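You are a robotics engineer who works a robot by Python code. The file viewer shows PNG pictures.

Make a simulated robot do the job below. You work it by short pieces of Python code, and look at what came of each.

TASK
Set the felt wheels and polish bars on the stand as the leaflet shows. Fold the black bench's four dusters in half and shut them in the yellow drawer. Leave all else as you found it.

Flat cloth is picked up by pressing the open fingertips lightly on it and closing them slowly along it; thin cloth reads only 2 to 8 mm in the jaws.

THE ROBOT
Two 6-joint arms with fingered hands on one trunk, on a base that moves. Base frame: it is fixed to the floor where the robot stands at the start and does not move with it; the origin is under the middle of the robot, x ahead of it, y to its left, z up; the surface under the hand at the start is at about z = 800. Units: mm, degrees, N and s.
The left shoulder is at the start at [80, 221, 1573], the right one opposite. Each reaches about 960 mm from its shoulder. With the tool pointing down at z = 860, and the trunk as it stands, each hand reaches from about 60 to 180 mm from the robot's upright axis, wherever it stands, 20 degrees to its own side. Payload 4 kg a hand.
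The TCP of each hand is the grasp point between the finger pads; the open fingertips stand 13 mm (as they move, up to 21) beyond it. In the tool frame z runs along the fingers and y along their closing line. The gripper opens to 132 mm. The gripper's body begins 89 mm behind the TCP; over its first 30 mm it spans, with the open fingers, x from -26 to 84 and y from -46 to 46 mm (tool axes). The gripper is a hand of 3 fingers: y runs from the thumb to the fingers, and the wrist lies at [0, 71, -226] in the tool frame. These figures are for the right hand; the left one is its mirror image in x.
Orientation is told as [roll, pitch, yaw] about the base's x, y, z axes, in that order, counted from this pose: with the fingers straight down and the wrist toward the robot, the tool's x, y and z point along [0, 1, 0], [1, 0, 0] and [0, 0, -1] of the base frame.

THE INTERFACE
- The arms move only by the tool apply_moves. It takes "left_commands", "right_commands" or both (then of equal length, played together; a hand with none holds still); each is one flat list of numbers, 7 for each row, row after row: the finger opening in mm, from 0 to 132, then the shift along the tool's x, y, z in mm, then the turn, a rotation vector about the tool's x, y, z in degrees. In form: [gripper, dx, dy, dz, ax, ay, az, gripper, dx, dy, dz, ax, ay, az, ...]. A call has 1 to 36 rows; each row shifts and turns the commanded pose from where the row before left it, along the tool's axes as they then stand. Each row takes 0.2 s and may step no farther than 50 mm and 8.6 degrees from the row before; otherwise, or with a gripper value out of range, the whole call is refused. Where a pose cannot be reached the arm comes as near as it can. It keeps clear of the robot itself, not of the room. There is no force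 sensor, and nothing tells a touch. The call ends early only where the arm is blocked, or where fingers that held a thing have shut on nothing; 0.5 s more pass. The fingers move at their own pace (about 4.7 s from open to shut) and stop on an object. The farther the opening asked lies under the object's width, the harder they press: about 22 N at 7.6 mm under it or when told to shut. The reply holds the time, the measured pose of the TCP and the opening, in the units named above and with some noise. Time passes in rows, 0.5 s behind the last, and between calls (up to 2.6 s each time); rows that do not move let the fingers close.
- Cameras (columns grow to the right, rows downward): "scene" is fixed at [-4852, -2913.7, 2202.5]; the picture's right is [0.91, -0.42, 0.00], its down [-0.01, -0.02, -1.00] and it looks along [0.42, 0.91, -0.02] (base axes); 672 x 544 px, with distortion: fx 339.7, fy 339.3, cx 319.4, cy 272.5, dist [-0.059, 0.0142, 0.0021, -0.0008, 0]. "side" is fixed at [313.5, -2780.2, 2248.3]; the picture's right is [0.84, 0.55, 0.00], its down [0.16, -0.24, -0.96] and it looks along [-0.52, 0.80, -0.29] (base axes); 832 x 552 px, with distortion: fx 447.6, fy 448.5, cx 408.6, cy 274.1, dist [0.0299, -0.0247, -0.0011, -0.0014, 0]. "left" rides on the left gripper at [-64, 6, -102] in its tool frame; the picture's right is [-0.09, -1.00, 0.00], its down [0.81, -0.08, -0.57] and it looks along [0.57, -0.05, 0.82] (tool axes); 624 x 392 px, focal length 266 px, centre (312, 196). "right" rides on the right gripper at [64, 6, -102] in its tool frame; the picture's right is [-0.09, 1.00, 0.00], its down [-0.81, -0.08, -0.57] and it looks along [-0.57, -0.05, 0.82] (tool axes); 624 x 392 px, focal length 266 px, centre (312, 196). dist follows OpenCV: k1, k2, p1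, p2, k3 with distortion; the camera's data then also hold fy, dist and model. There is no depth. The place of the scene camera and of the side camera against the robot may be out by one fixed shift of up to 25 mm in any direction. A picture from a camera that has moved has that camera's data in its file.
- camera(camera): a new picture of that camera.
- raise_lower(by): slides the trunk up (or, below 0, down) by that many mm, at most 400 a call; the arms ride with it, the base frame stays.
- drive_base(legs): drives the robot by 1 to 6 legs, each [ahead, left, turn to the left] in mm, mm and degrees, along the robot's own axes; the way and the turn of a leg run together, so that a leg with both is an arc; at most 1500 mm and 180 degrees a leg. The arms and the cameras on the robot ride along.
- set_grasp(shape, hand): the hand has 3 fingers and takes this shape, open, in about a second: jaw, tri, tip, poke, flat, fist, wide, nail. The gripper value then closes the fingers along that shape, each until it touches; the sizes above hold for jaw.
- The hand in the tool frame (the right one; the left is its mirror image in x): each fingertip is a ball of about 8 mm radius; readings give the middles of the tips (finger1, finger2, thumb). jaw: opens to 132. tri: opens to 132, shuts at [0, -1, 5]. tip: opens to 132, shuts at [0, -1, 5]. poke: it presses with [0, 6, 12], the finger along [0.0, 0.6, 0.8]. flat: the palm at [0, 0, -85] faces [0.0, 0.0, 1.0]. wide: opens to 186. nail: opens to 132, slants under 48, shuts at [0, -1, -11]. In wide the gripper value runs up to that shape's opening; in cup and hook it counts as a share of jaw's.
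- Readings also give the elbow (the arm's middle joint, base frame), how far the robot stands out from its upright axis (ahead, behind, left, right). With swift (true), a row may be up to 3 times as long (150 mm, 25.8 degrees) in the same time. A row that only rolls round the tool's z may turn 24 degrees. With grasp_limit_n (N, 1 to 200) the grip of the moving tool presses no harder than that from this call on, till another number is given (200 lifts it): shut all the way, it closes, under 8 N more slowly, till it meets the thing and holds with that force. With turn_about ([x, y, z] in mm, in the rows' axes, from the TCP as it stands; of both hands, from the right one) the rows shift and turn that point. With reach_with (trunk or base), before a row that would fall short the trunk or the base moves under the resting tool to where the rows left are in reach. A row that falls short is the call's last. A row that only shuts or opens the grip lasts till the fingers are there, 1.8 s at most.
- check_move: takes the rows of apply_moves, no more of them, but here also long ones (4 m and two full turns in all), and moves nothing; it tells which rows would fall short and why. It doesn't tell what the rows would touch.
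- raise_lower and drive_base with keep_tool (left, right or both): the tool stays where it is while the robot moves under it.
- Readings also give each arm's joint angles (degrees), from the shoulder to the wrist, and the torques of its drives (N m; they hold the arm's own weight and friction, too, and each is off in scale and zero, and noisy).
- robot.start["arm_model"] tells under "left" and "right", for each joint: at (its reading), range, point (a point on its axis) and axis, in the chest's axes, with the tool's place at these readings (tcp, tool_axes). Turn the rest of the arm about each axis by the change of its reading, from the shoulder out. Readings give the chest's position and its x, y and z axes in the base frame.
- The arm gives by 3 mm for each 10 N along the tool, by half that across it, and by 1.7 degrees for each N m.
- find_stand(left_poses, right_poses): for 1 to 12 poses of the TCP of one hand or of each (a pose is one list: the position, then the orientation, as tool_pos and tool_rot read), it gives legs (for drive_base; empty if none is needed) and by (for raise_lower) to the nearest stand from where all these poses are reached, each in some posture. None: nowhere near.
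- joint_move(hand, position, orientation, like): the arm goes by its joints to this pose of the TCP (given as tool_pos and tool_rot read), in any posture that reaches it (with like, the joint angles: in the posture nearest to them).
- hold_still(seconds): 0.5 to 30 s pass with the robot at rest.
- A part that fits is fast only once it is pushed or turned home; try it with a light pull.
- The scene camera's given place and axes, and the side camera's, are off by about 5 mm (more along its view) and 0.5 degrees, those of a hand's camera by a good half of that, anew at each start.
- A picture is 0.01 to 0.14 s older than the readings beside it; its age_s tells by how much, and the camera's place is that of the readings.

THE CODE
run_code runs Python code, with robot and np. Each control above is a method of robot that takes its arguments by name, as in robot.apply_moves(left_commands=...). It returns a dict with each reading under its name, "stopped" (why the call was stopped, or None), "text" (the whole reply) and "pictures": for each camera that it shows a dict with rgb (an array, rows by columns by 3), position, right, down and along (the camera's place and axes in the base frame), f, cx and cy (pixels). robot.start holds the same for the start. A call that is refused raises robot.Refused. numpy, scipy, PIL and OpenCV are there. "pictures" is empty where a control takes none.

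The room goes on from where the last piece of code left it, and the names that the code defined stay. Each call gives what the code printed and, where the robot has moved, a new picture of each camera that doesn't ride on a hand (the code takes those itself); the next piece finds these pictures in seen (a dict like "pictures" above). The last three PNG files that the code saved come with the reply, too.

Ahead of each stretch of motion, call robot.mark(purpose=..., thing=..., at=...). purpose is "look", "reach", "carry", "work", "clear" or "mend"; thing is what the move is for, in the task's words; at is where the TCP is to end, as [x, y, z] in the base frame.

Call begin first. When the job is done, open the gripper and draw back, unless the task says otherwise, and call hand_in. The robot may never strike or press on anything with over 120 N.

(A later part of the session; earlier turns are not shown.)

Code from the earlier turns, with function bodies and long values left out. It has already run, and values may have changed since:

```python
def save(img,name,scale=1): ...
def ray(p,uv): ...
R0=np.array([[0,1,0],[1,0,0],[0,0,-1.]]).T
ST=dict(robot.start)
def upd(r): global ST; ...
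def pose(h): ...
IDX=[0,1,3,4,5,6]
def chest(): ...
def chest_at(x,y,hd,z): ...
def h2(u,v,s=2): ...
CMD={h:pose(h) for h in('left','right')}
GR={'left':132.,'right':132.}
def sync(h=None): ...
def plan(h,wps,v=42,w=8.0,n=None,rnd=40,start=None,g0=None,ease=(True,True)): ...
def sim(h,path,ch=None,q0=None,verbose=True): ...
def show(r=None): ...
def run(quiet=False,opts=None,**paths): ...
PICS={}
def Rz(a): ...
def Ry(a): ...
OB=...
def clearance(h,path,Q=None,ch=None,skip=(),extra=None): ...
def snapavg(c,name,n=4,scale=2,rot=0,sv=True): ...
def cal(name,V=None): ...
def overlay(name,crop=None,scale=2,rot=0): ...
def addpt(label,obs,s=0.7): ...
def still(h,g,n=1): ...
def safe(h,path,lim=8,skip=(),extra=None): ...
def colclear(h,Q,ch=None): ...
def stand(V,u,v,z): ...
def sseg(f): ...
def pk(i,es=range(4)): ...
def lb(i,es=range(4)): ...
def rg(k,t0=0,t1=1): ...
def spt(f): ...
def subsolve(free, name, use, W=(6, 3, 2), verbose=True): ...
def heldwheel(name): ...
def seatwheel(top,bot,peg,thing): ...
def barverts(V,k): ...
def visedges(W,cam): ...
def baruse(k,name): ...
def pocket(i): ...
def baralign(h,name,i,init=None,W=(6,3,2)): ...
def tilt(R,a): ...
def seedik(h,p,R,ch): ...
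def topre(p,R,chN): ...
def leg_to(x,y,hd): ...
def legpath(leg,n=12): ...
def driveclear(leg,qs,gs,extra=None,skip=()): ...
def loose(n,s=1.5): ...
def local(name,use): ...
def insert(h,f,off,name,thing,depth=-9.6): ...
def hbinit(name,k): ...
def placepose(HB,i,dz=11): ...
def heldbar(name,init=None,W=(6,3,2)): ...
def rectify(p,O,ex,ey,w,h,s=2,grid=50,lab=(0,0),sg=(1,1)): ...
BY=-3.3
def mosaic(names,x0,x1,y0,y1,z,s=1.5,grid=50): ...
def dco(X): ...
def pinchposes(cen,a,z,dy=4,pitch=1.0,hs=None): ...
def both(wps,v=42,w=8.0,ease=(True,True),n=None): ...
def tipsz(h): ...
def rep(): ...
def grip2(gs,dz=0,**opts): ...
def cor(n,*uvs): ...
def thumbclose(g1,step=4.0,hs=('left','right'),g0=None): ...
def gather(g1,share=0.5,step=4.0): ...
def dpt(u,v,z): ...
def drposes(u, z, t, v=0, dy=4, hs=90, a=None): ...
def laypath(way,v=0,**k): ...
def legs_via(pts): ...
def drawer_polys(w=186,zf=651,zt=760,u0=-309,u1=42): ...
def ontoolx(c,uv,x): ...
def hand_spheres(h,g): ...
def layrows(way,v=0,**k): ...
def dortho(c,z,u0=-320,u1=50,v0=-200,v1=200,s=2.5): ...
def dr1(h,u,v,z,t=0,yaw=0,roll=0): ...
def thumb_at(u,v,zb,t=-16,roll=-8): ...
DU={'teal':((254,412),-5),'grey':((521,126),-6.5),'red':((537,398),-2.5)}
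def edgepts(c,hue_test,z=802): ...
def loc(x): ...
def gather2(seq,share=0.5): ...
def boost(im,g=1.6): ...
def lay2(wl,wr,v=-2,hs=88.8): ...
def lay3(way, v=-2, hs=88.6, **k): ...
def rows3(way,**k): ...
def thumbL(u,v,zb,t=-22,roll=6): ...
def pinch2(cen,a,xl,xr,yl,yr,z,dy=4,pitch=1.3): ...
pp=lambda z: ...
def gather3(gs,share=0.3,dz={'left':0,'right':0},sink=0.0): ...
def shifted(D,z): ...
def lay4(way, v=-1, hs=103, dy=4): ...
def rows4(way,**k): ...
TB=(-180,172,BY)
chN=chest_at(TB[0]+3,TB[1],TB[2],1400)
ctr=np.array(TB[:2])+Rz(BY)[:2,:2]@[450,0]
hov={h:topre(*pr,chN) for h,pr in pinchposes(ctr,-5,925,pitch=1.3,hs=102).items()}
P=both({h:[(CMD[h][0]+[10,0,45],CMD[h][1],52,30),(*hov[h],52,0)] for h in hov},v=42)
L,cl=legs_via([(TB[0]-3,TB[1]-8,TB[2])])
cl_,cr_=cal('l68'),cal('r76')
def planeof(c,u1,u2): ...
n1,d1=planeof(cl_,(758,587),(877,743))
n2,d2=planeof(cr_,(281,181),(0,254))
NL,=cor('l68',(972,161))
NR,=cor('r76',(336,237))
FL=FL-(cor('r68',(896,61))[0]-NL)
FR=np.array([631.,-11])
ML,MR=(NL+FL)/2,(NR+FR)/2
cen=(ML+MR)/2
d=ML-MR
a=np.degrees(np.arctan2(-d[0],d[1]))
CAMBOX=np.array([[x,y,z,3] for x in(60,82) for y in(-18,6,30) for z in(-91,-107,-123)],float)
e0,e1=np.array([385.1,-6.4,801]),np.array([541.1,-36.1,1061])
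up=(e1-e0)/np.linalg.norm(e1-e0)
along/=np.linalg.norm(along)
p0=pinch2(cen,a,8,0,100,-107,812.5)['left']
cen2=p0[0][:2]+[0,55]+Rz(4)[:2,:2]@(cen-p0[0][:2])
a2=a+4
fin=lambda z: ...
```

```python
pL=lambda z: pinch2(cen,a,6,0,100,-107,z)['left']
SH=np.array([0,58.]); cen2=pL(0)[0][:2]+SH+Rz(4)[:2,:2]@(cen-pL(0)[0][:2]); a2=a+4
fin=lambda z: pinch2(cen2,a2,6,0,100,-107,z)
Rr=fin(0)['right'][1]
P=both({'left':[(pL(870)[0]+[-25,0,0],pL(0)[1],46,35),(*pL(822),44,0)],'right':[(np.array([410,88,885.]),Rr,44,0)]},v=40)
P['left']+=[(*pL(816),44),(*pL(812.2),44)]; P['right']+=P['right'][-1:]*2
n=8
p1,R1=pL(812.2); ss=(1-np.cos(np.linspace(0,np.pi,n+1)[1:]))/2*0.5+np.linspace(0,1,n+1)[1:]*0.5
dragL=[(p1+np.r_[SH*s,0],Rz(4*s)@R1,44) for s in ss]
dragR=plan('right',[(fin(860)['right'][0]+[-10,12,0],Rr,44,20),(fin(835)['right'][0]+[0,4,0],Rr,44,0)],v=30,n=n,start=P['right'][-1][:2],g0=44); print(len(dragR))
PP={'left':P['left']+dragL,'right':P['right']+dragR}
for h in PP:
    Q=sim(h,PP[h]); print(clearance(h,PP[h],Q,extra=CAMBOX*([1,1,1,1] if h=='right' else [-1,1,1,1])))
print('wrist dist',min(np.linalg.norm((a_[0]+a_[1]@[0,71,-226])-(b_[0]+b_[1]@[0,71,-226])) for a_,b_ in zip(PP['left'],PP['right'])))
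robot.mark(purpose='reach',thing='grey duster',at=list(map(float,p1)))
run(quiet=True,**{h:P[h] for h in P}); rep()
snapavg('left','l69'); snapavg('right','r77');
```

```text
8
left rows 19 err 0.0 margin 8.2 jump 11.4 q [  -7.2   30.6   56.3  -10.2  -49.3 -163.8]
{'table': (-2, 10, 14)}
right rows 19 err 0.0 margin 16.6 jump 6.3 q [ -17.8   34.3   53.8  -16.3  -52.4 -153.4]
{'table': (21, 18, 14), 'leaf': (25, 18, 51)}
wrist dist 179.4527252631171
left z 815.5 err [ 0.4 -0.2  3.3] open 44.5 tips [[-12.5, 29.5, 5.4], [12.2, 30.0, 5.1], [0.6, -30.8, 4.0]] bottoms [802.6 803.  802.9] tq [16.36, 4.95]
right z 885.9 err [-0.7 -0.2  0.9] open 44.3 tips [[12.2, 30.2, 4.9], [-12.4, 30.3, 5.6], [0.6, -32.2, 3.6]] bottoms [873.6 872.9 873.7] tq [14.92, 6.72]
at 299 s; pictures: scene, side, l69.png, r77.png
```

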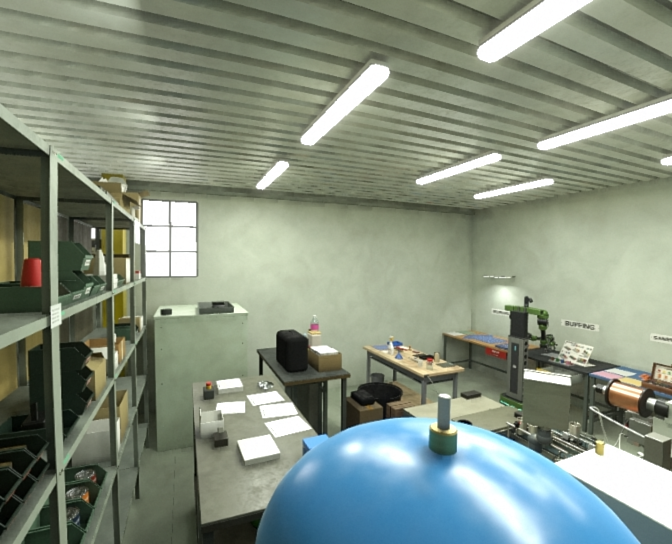

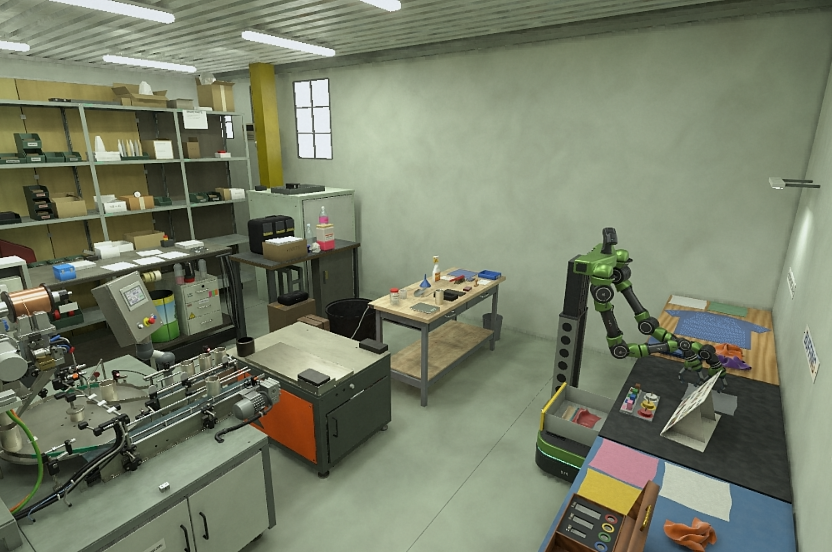

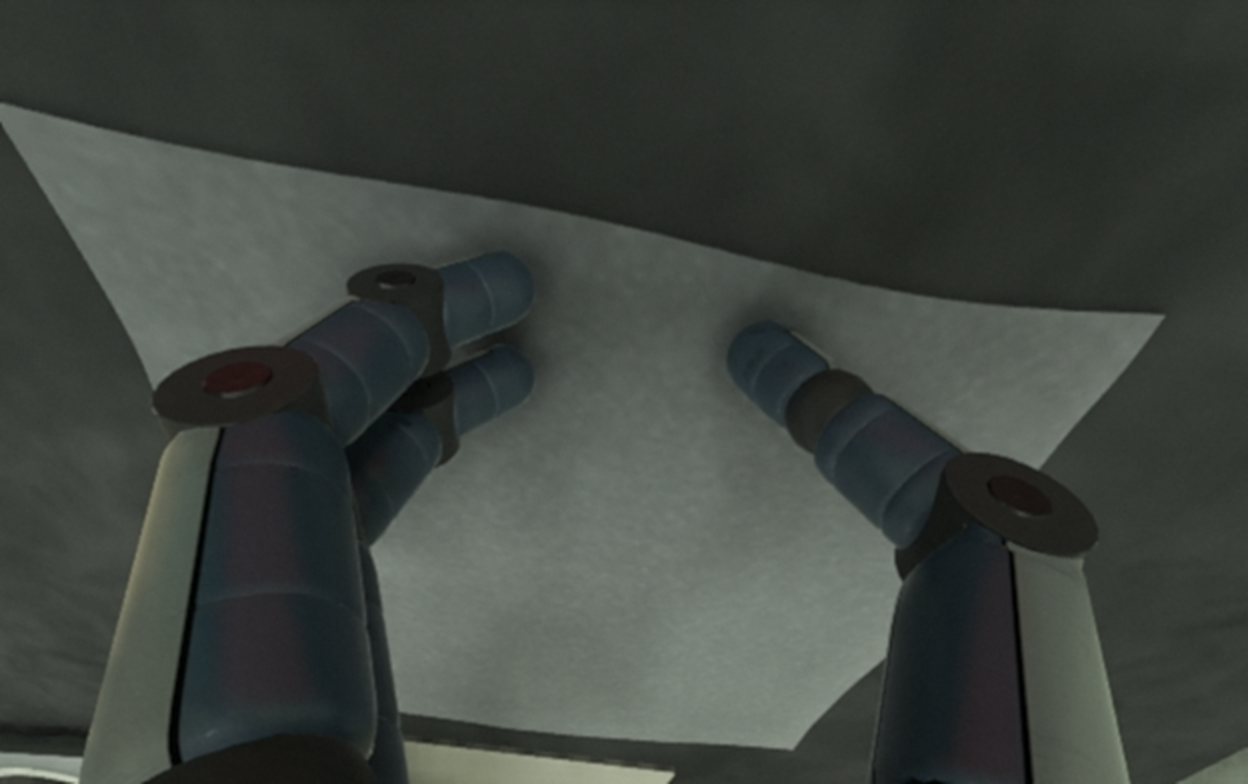

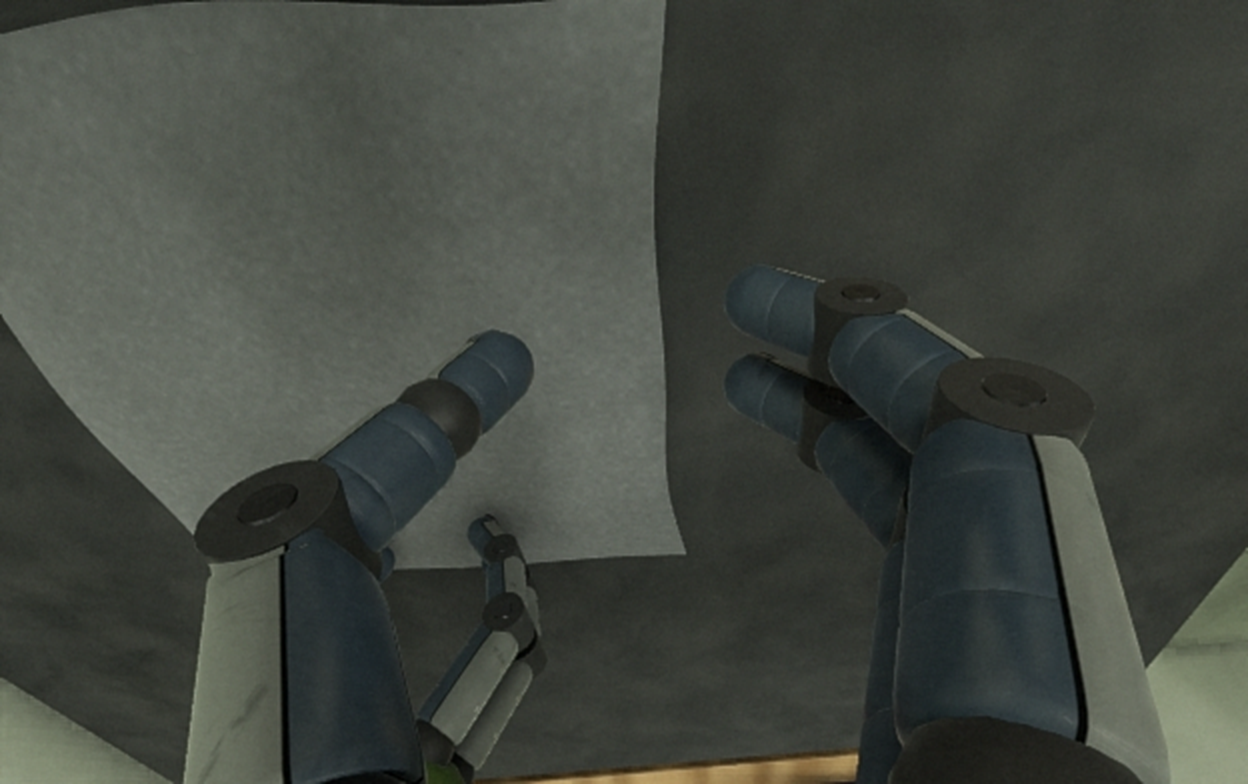

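```python
robot.mark(purpose='work',thing='grey duster (slide it clear of the leaflet)',at=list(map(float,dragL[-1][0])))
run(quiet=True,left=dragL,right=dragR); rep()
snapavg('left','l70'); snapavg('right','r78');
save(mosaic(['l70','r78'],370,700,20,340,802,s=2.6),'m.png')
```

```text
left z 815.7 err [ 1.2 -3.   3.5] open 43.9 tips [[-12.5, 29.5, 5.4], [12.2, 30.0, 5.1], [-0.5, -32.2, 4.6]] bottoms [802.6 802.9 802.8] tq [14.87, 4.14]
right z 835.4 err [-0.3 -0.5  0.4] open 44.3 tips [[12.2, 30.2, 4.9], [-12.4, 30.3, 5.6], [0.6, -32.2, 3.6]] bottoms [823.1 822.4 823.2] tq [19.36, 6.99]
at 301 s; pictures: scene, side, l70.png, r78.png, m.png
```

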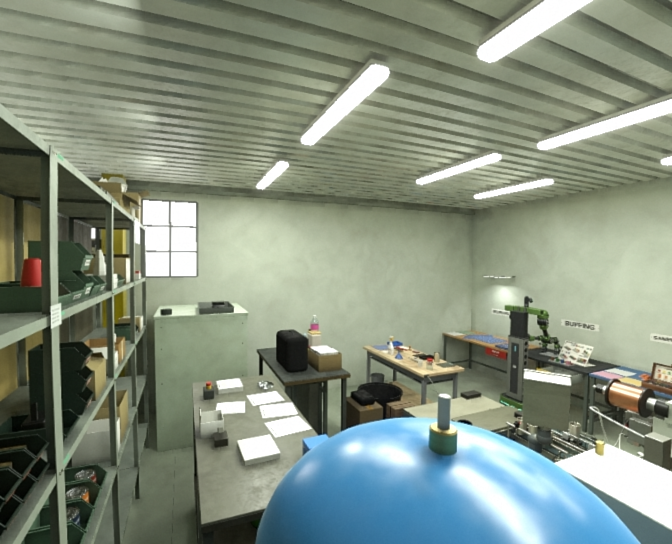

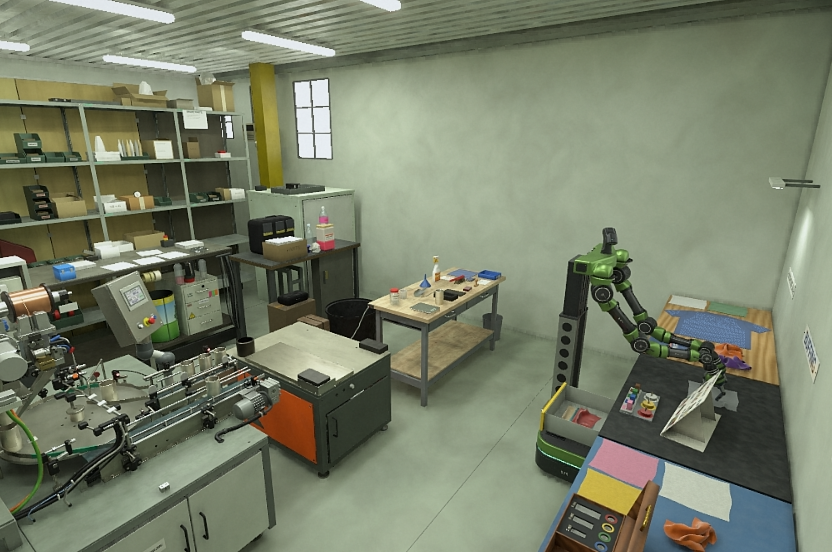

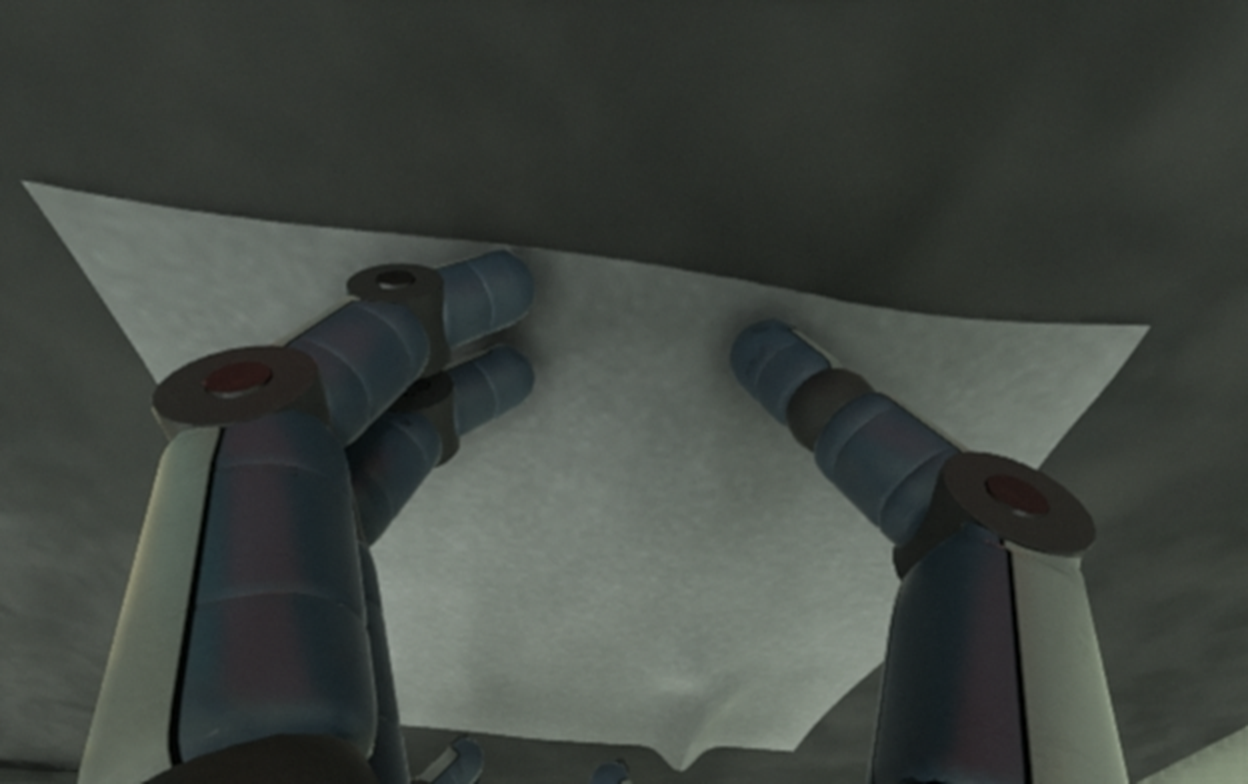

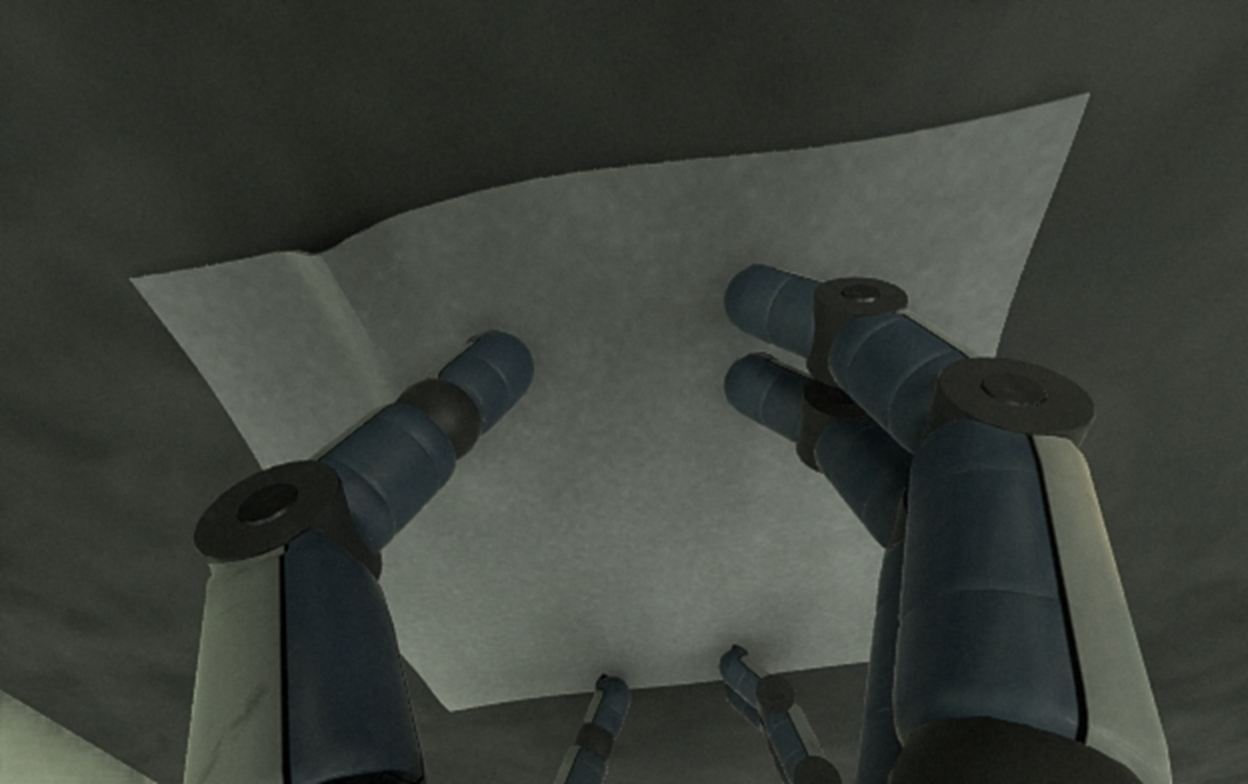

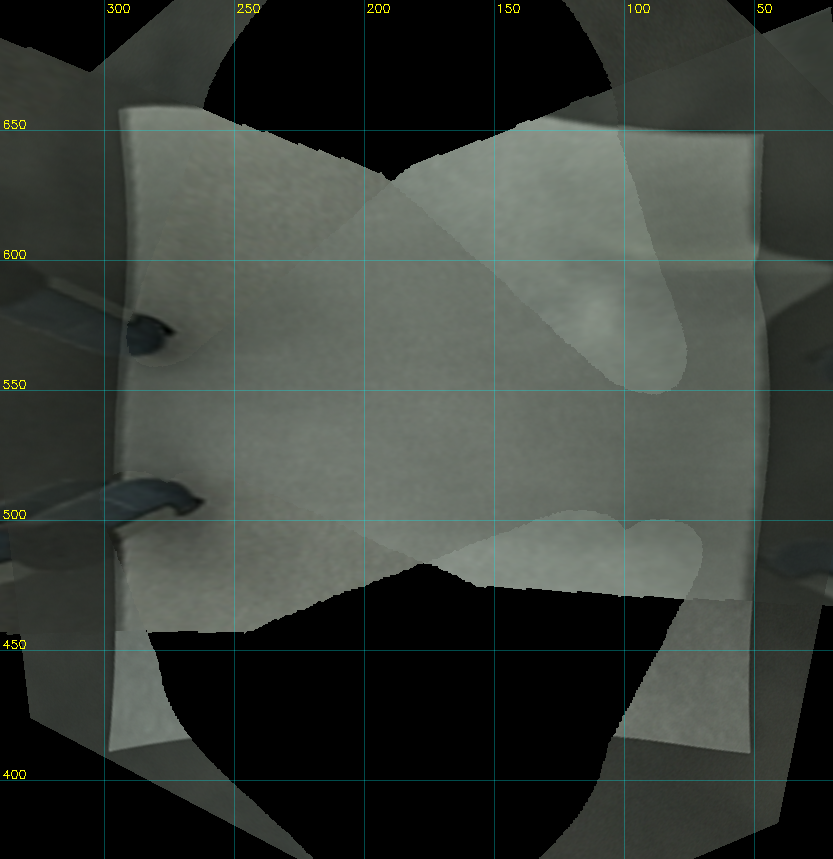

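```python
NL,FL=cor('l70',(21,181),(1151,325)); NR,FR=cor('r78',(1090,93),(129,278)); print(NL,FL,NR,FR,np.linalg.norm(NL-FL),np.linalg.norm(NR-FR))
print('R near edge',cor('r78',(1055,185),(1025,265)),'R edge',cor('r78',(760,153),(650,163),(540,179)),'far',cor('r78',(165,320),(205,380)))
print('left hand',pose('left')[0])
a=-1.0; Ra=Rz(-a)[:2,:2]; cen=np.array([536.,172.])
pR=lambda z:(np.array([535.5,69.5,z]),Rz(a)@Ry(1.3)@Rz(176)@R0)
path=plan('right',[(*pR(821),44,0)],v=12)+[(*pR(816),44),(*pR(811.7),44)]
Q=sim('right',path); print(clearance('right',path,Q,extra=CAMBOX))
robot.mark(purpose='reach',thing='grey duster',at=list(map(float,pR(812)[0])))
pl_,Rl=CMD['left']
run(quiet=True,right=path,left=[(pl_+[0,-2.5,0.3],Rl,44)]*len(path)); rep()
snapavg('left','l71'); snapavg('right','r79');
```

```text
[411.1 298.2] [658.2 294.7] [410.4  51.8] [648.5  46.4] 247.1190606720739 238.1557077423774
R near edge [array([412.9,  71.6]), array([415.5,  92.1])] R edge [array([484. ,  49.4]), array([509.8,  46.3]), array([536.2,  44.5])] far [array([647.7,  59.2]), array([649.8,  79.1])]
left hand [537.5 280.8 815.7]
right rows 4 err 0.0 margin 16.8 jump 4.6 q [ -16.3   37.6   44.3  -15.9  -45.6 -154.4]
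{'table': (-2, 3, 14), 'leaf': (22, 0, 51)}
left z 815.7 err [ 1.1 -0.8  3.2] open 44.1 tips [[-12.5, 29.5, 5.4], [12.2, 30.0, 5.1], [-0.5, -32.2, 4.6]] bottoms [802.6 802.8 802.8] tq [15.03, 4.01]
right z 814.9 err [ 0.5 -0.2  3.2] open 44.5 tips [[12.2, 30.2, 4.9], [-12.4, 30.3, 5.6], [0.0, -30.3, 3.8]] bottoms [802.5 801.8 802.6] tq [18.01, 4.89]
at 302 s; pictures: scene, side, l71.png, r79.png
```

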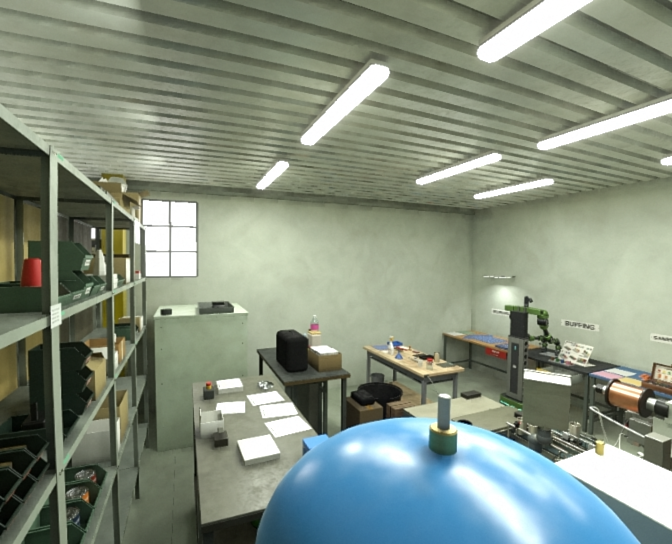

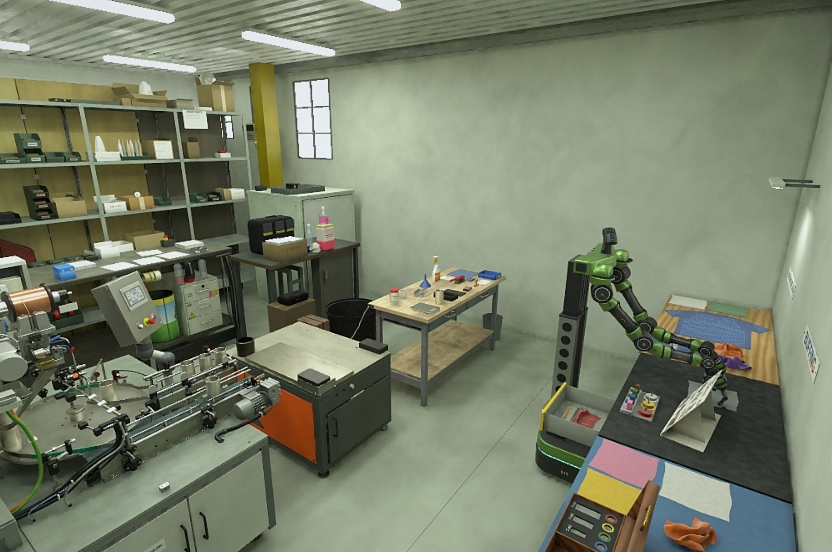

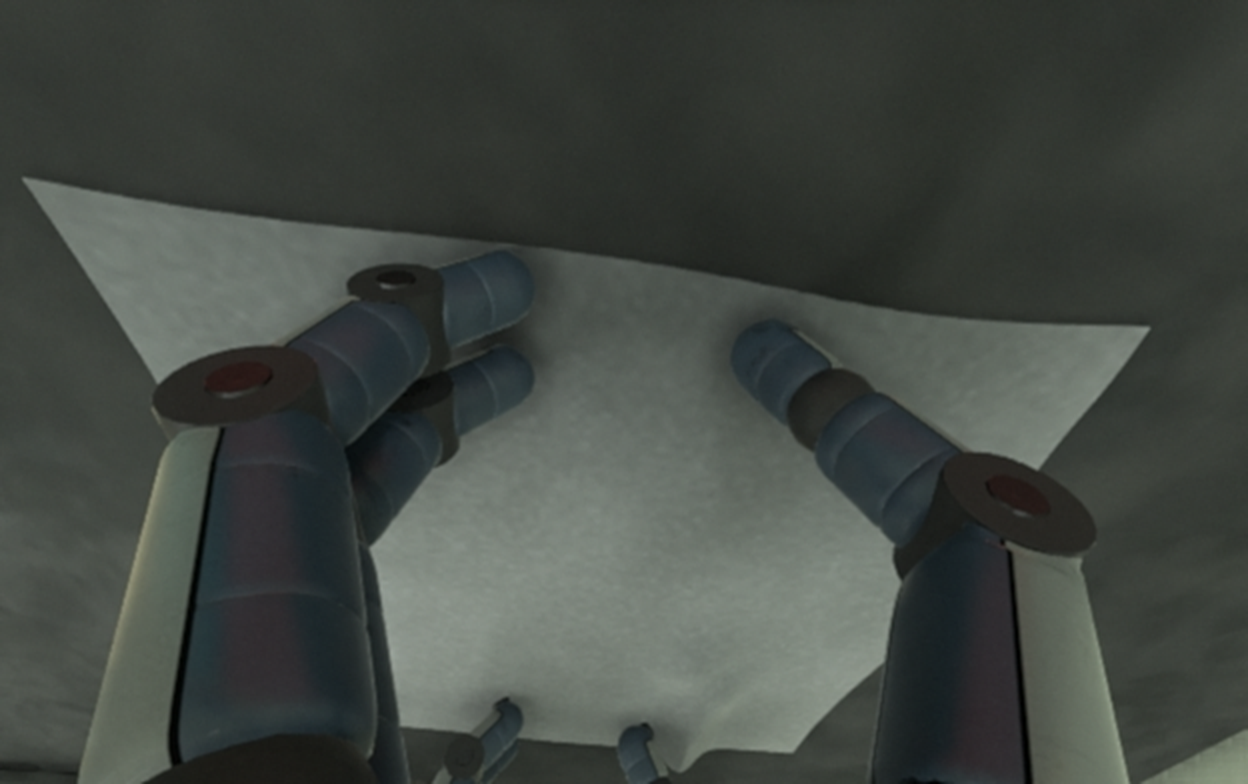

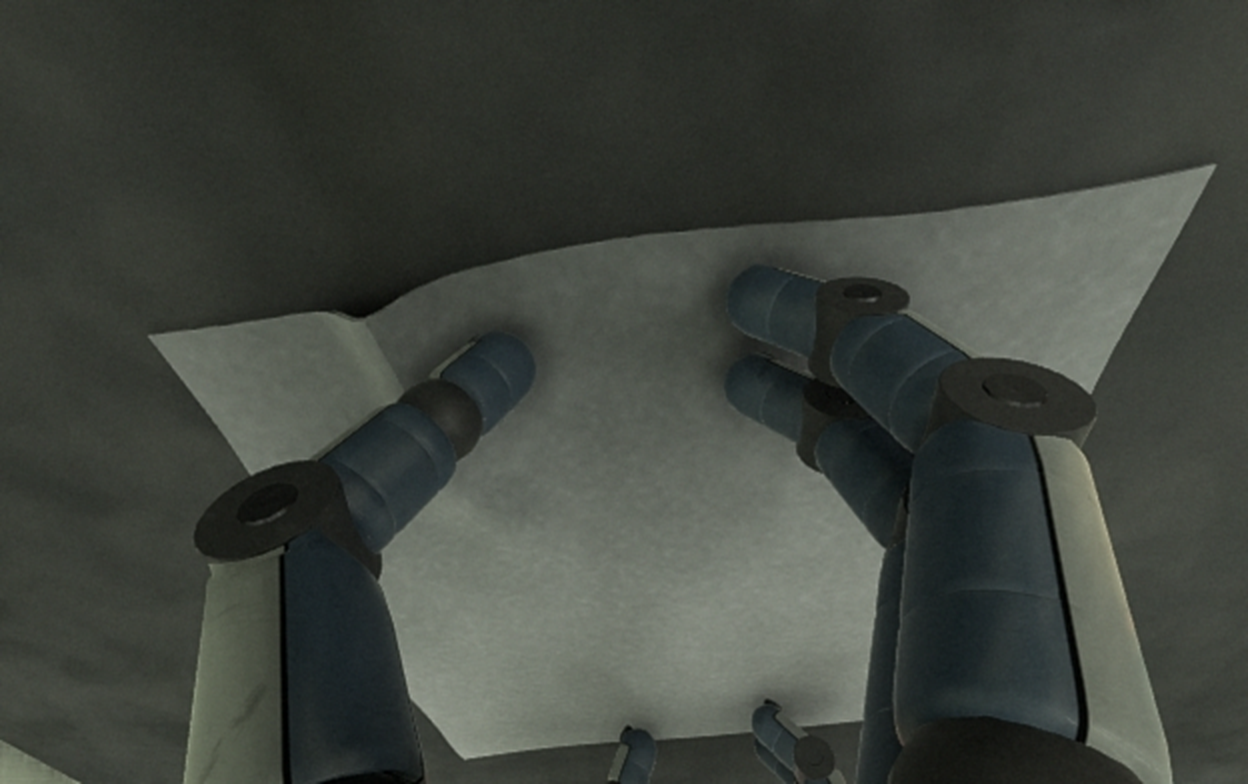

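```python
try: gather3([40,36,32,28,24,20],0.3,{'left':0,'right':0.2},sink=0.04)
except RuntimeError: pass
rep()
snapavg('left','l72'); snapavg('right','r80');
```

```text
left z 815.2 err [-1.3 -0.4  3.7] open 20.4 tips [[-12.2, 17.4, 5.3], [11.8, 19.4, 4.4], [-0.4, -18.6, 4.2]] bottoms [802.2 803.1 802.7] tq [15.71, 5.05]
right z 814.1 err [-0.3  0.1  3.2] open 18.5 tips [[11.9, 18.1, 5.4], [-11.6, 15.5, 4.9], [0.1, -14.3, 2.4]] bottoms [801.1 801.5 803.4] tq [17.57, 5.48]
at 305 s; pictures: scene, side, l72.png, r80.png
```

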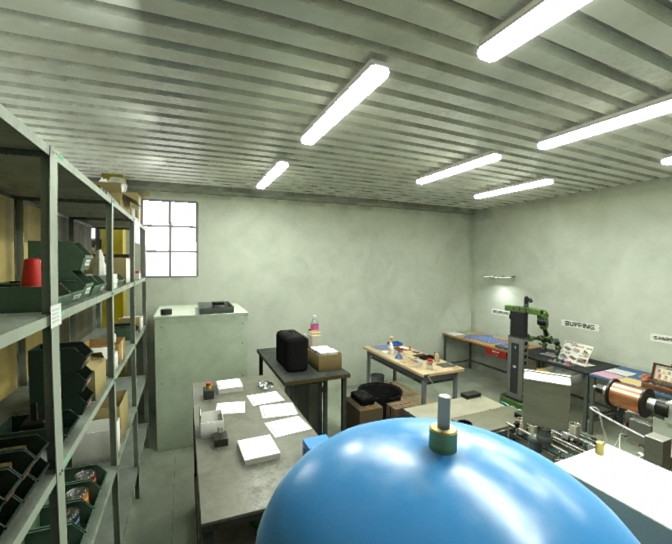

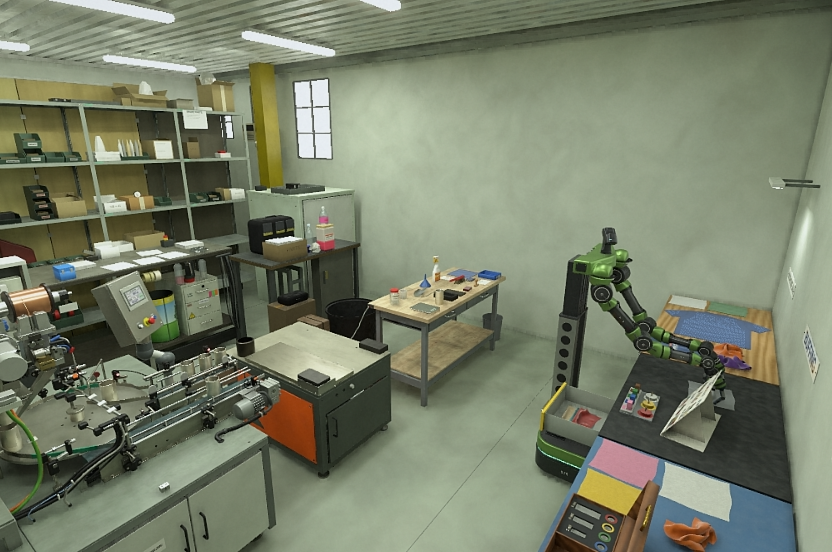

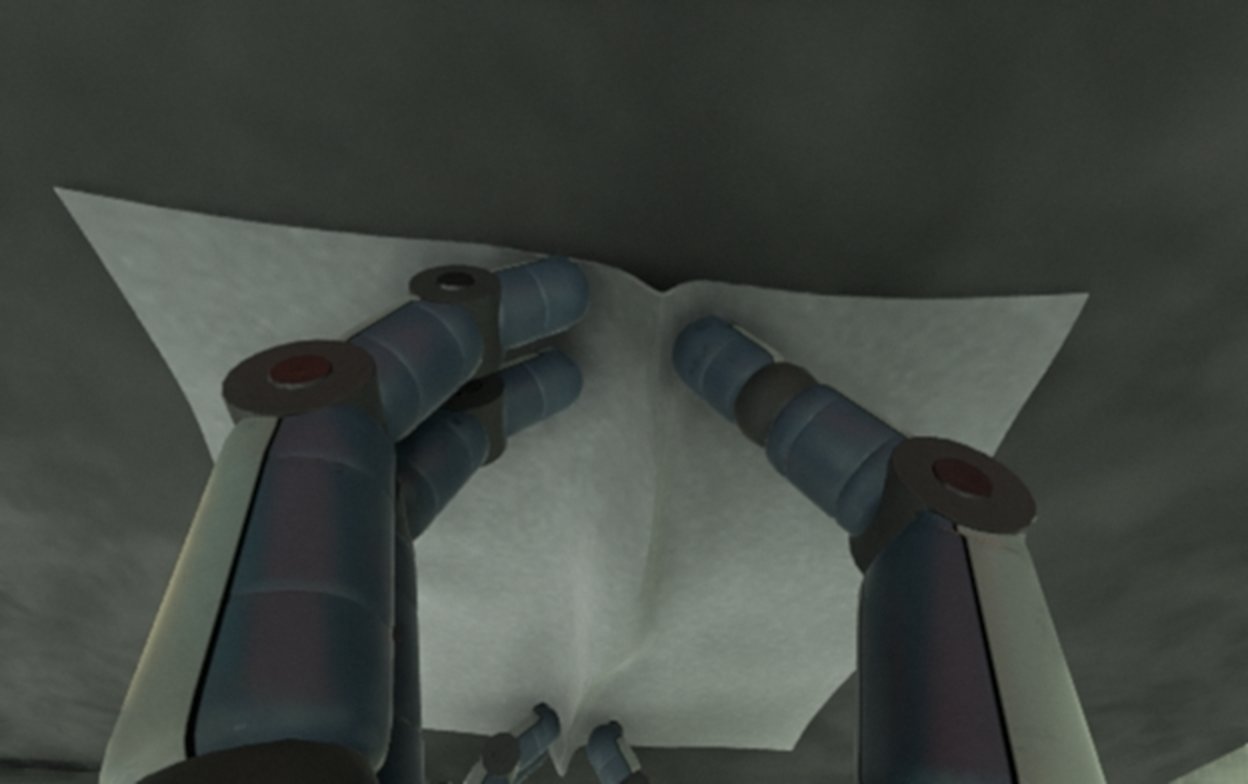

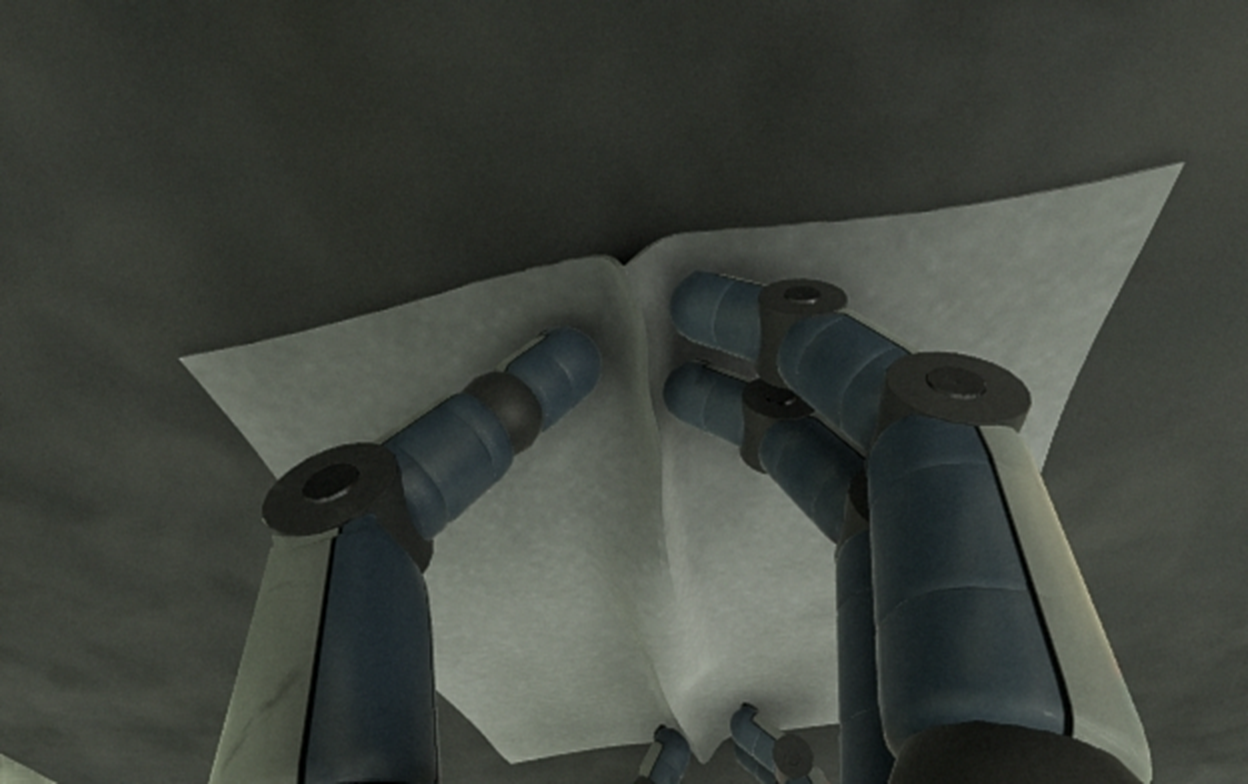

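```python
print('L',[loc(x) for x in cor('l72',(53,186),(110,275),(1089,293),(1045,370))])
print('R',[loc(x) for x in cor('r80',(1186,162),(1135,260),(178,357),(215,402))])
for h in('left','right'):
    p,R=pose(h); print(h,loc(p),[loc(p+R@np.array(t)) for t in ST[h+'_fingertips']])
```

```text
L [array([-128.2,  123.1]), array([-124.8,  104.1]), array([ 92.9, 131.2]), array([ 95.4, 110.8])]
R [array([-120.9, -123.5]), array([-118.7, -102.8]), array([ 105.9, -117. ]), array([ 105.2, -103.1])]
left [ -6.5 108.7] [array([-24.5, 120.1]), array([-25.4,  96. ]), array([ 12., 110.])]
right [  -2.6 -102.2] [array([ -21.6, -112.7]), array([-17.3, -89.5]), array([  11.6, -103.3])]
at 305 s; pictures: none, as the robot has not moved
```

```python
paths={}
for h,sh,dz in(('left',1.15,0.5),('right',0.6,0.0)):
    p,R=CMD[h]; g=GR[h]; y=R[:,1].copy(); y[2]=0; y/=np.linalg.norm(y)
    paths[h]=[(p+y*(g-gg)/2*sh+[0,0,dz-0.03*(g-gg)],R,gg) for gg in(16,12,8,4,0)]
try: run(quiet=True,**paths)
except RuntimeError: pass
rep()
snapavg('left','l73'); snapavg('right','r81');
```

```text
left z 812.5 err [ 0.8 -0.7  1.1] open 8.1 tips [[-11.5, 6.8, 3.5], [11.9, 6.6, 3.3], [0.0, -5.1, -0.2]] bottoms [801.2 801.3 804.6] tq [15.39, 5.14]
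right z 813.1 err [ 1.8 -0.   2.8] open 10.7 tips [[12.4, 9.0, 4.1], [-12.0, 8.0, 2.6], [-0.2, -7.4, 0.8]] bottoms [801.2 802.6 804.2] tq [16.15, 4.94]
at 307 s; pictures: scene, side, l73.png, r81.png
```

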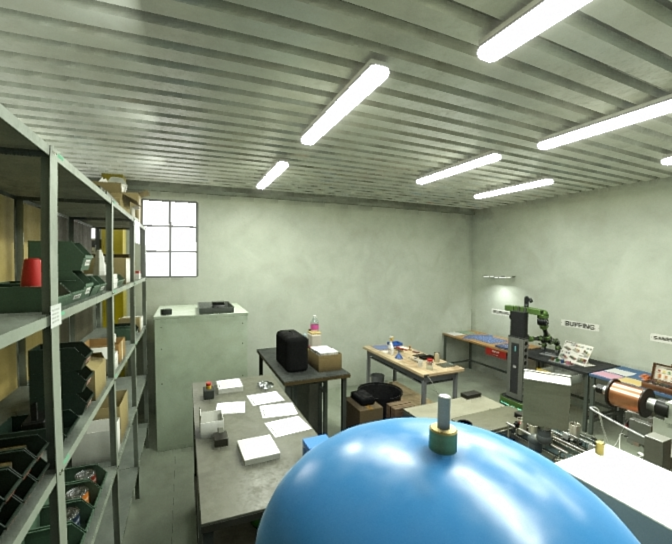

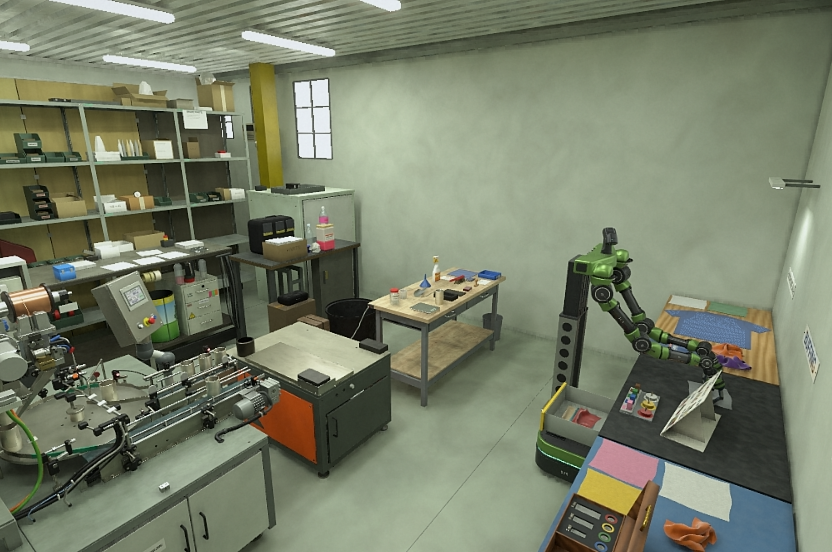

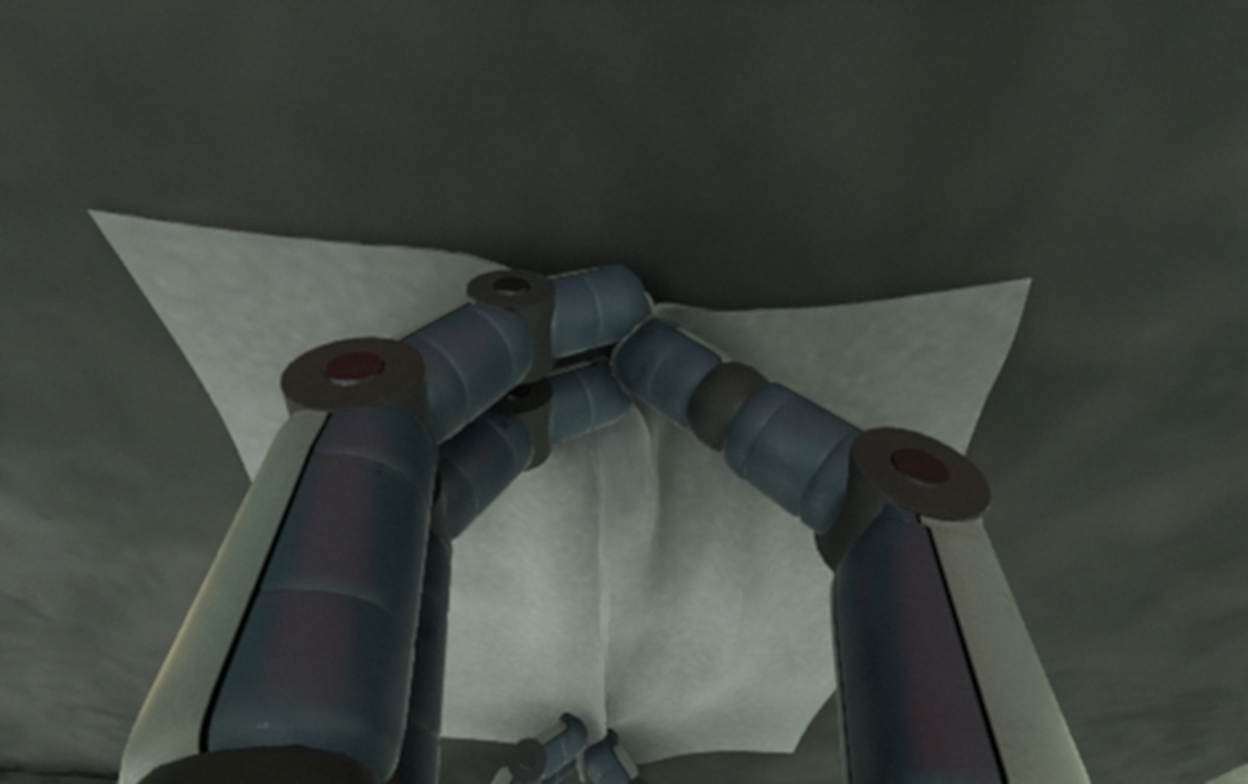

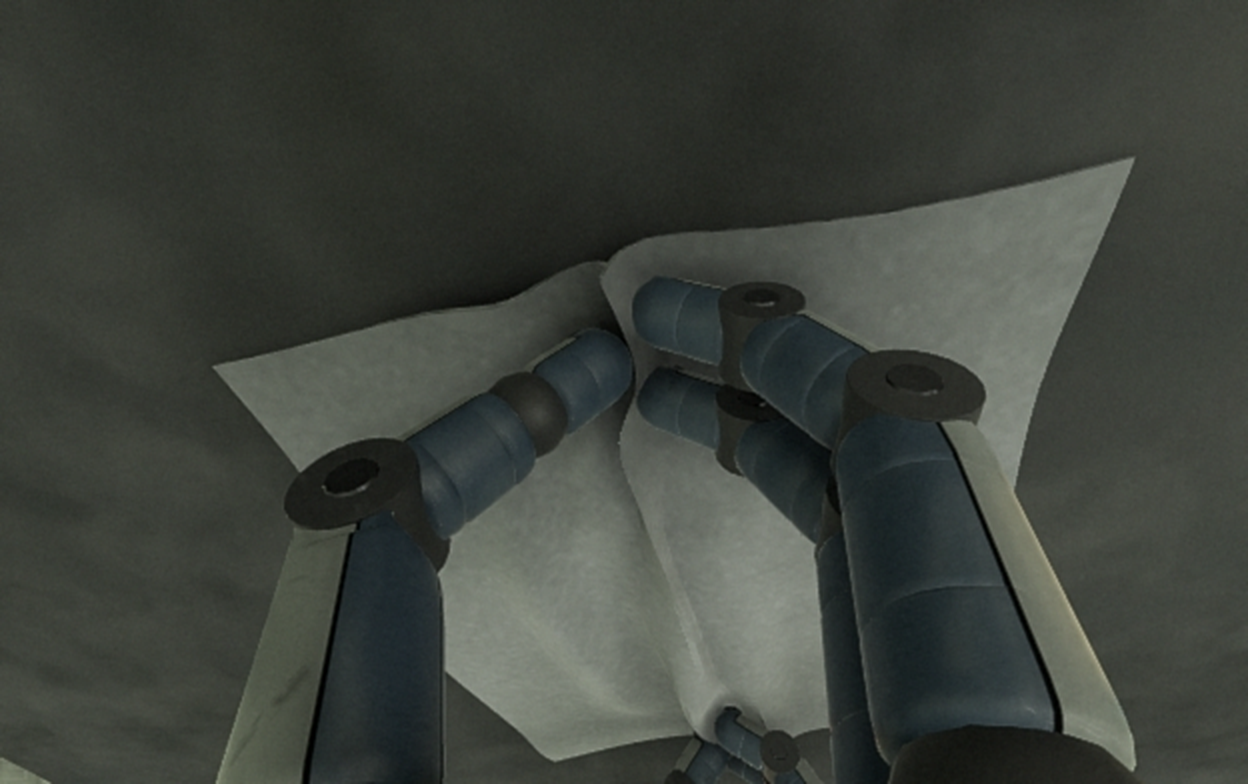

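```python
print('L',[loc(x) for x in cor('l73',(88,209),(145,300),(1032,278),(1010,352))])
print('R',[loc(x) for x in cor('r81',(1136,156),(1092,255),(212,366),(250,410))])
for h in('left','right'):
    p,R=pose(h); print(h,loc(p),[loc(p+R@np.array(t)) for t in ST[h+'_fingertips']])
P=both({h:[(CMD[h][0]+[0,3,40],CMD[h][1],0,10),(CMD[h][0]+[0,10,135],CMD[h][1],0,0)] for h in('left','right')},v=16)
for h in P:
    P[h]=[(CMD[h][0]+[0,0,3],CMD[h][1],0)]+P[h]; Q=sim(h,P[h]); print(clearance(h,P[h],Q,extra=CAMBOX*([1,1,1,1] if h=='right' else [-1,1,1,1])))
save(np.hstack([boost(PICS['r81']['rgb'][330:392,320:410],1.5),boost(PICS['l73']['rgb'][330:392,245:335],1.5)]),'a.png',7)
```

```text
L [array([-129.6,  119.7]), array([-125.9,   99.9]), array([ 66.6, 133.1]), array([ 72.2, 115.2])]
R [array([-112.7, -126.8]), array([-111. , -106.4]), array([  95.1, -113. ]), array([ 93.5, -99.1])]
left [-15.9 107.9] [array([-23.3, 119.1]), array([-22. ,  95.8]), array([-10.8, 108.2])]
right [  -6.5 -101.8] [array([ -16.4, -113.6]), array([-13.7, -89.3]), array([   0.9, -102.1])]
left rows 11 err 0.0 margin 3.4 jump 3.0 q [  -6.7   28.4   82.4   -7.8  -72.8 -168.6]
{'table': (1, 0, 14)}
right rows 11 err 0.0 margin 11.9 jump 3.5 q [ -17.6   34.9   71.4  -12.9  -69.6 -160.1]
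{'table': (0, 0, 14), 'leaf': (17, 2, 51)}
at 307 s; pictures: a.png
```

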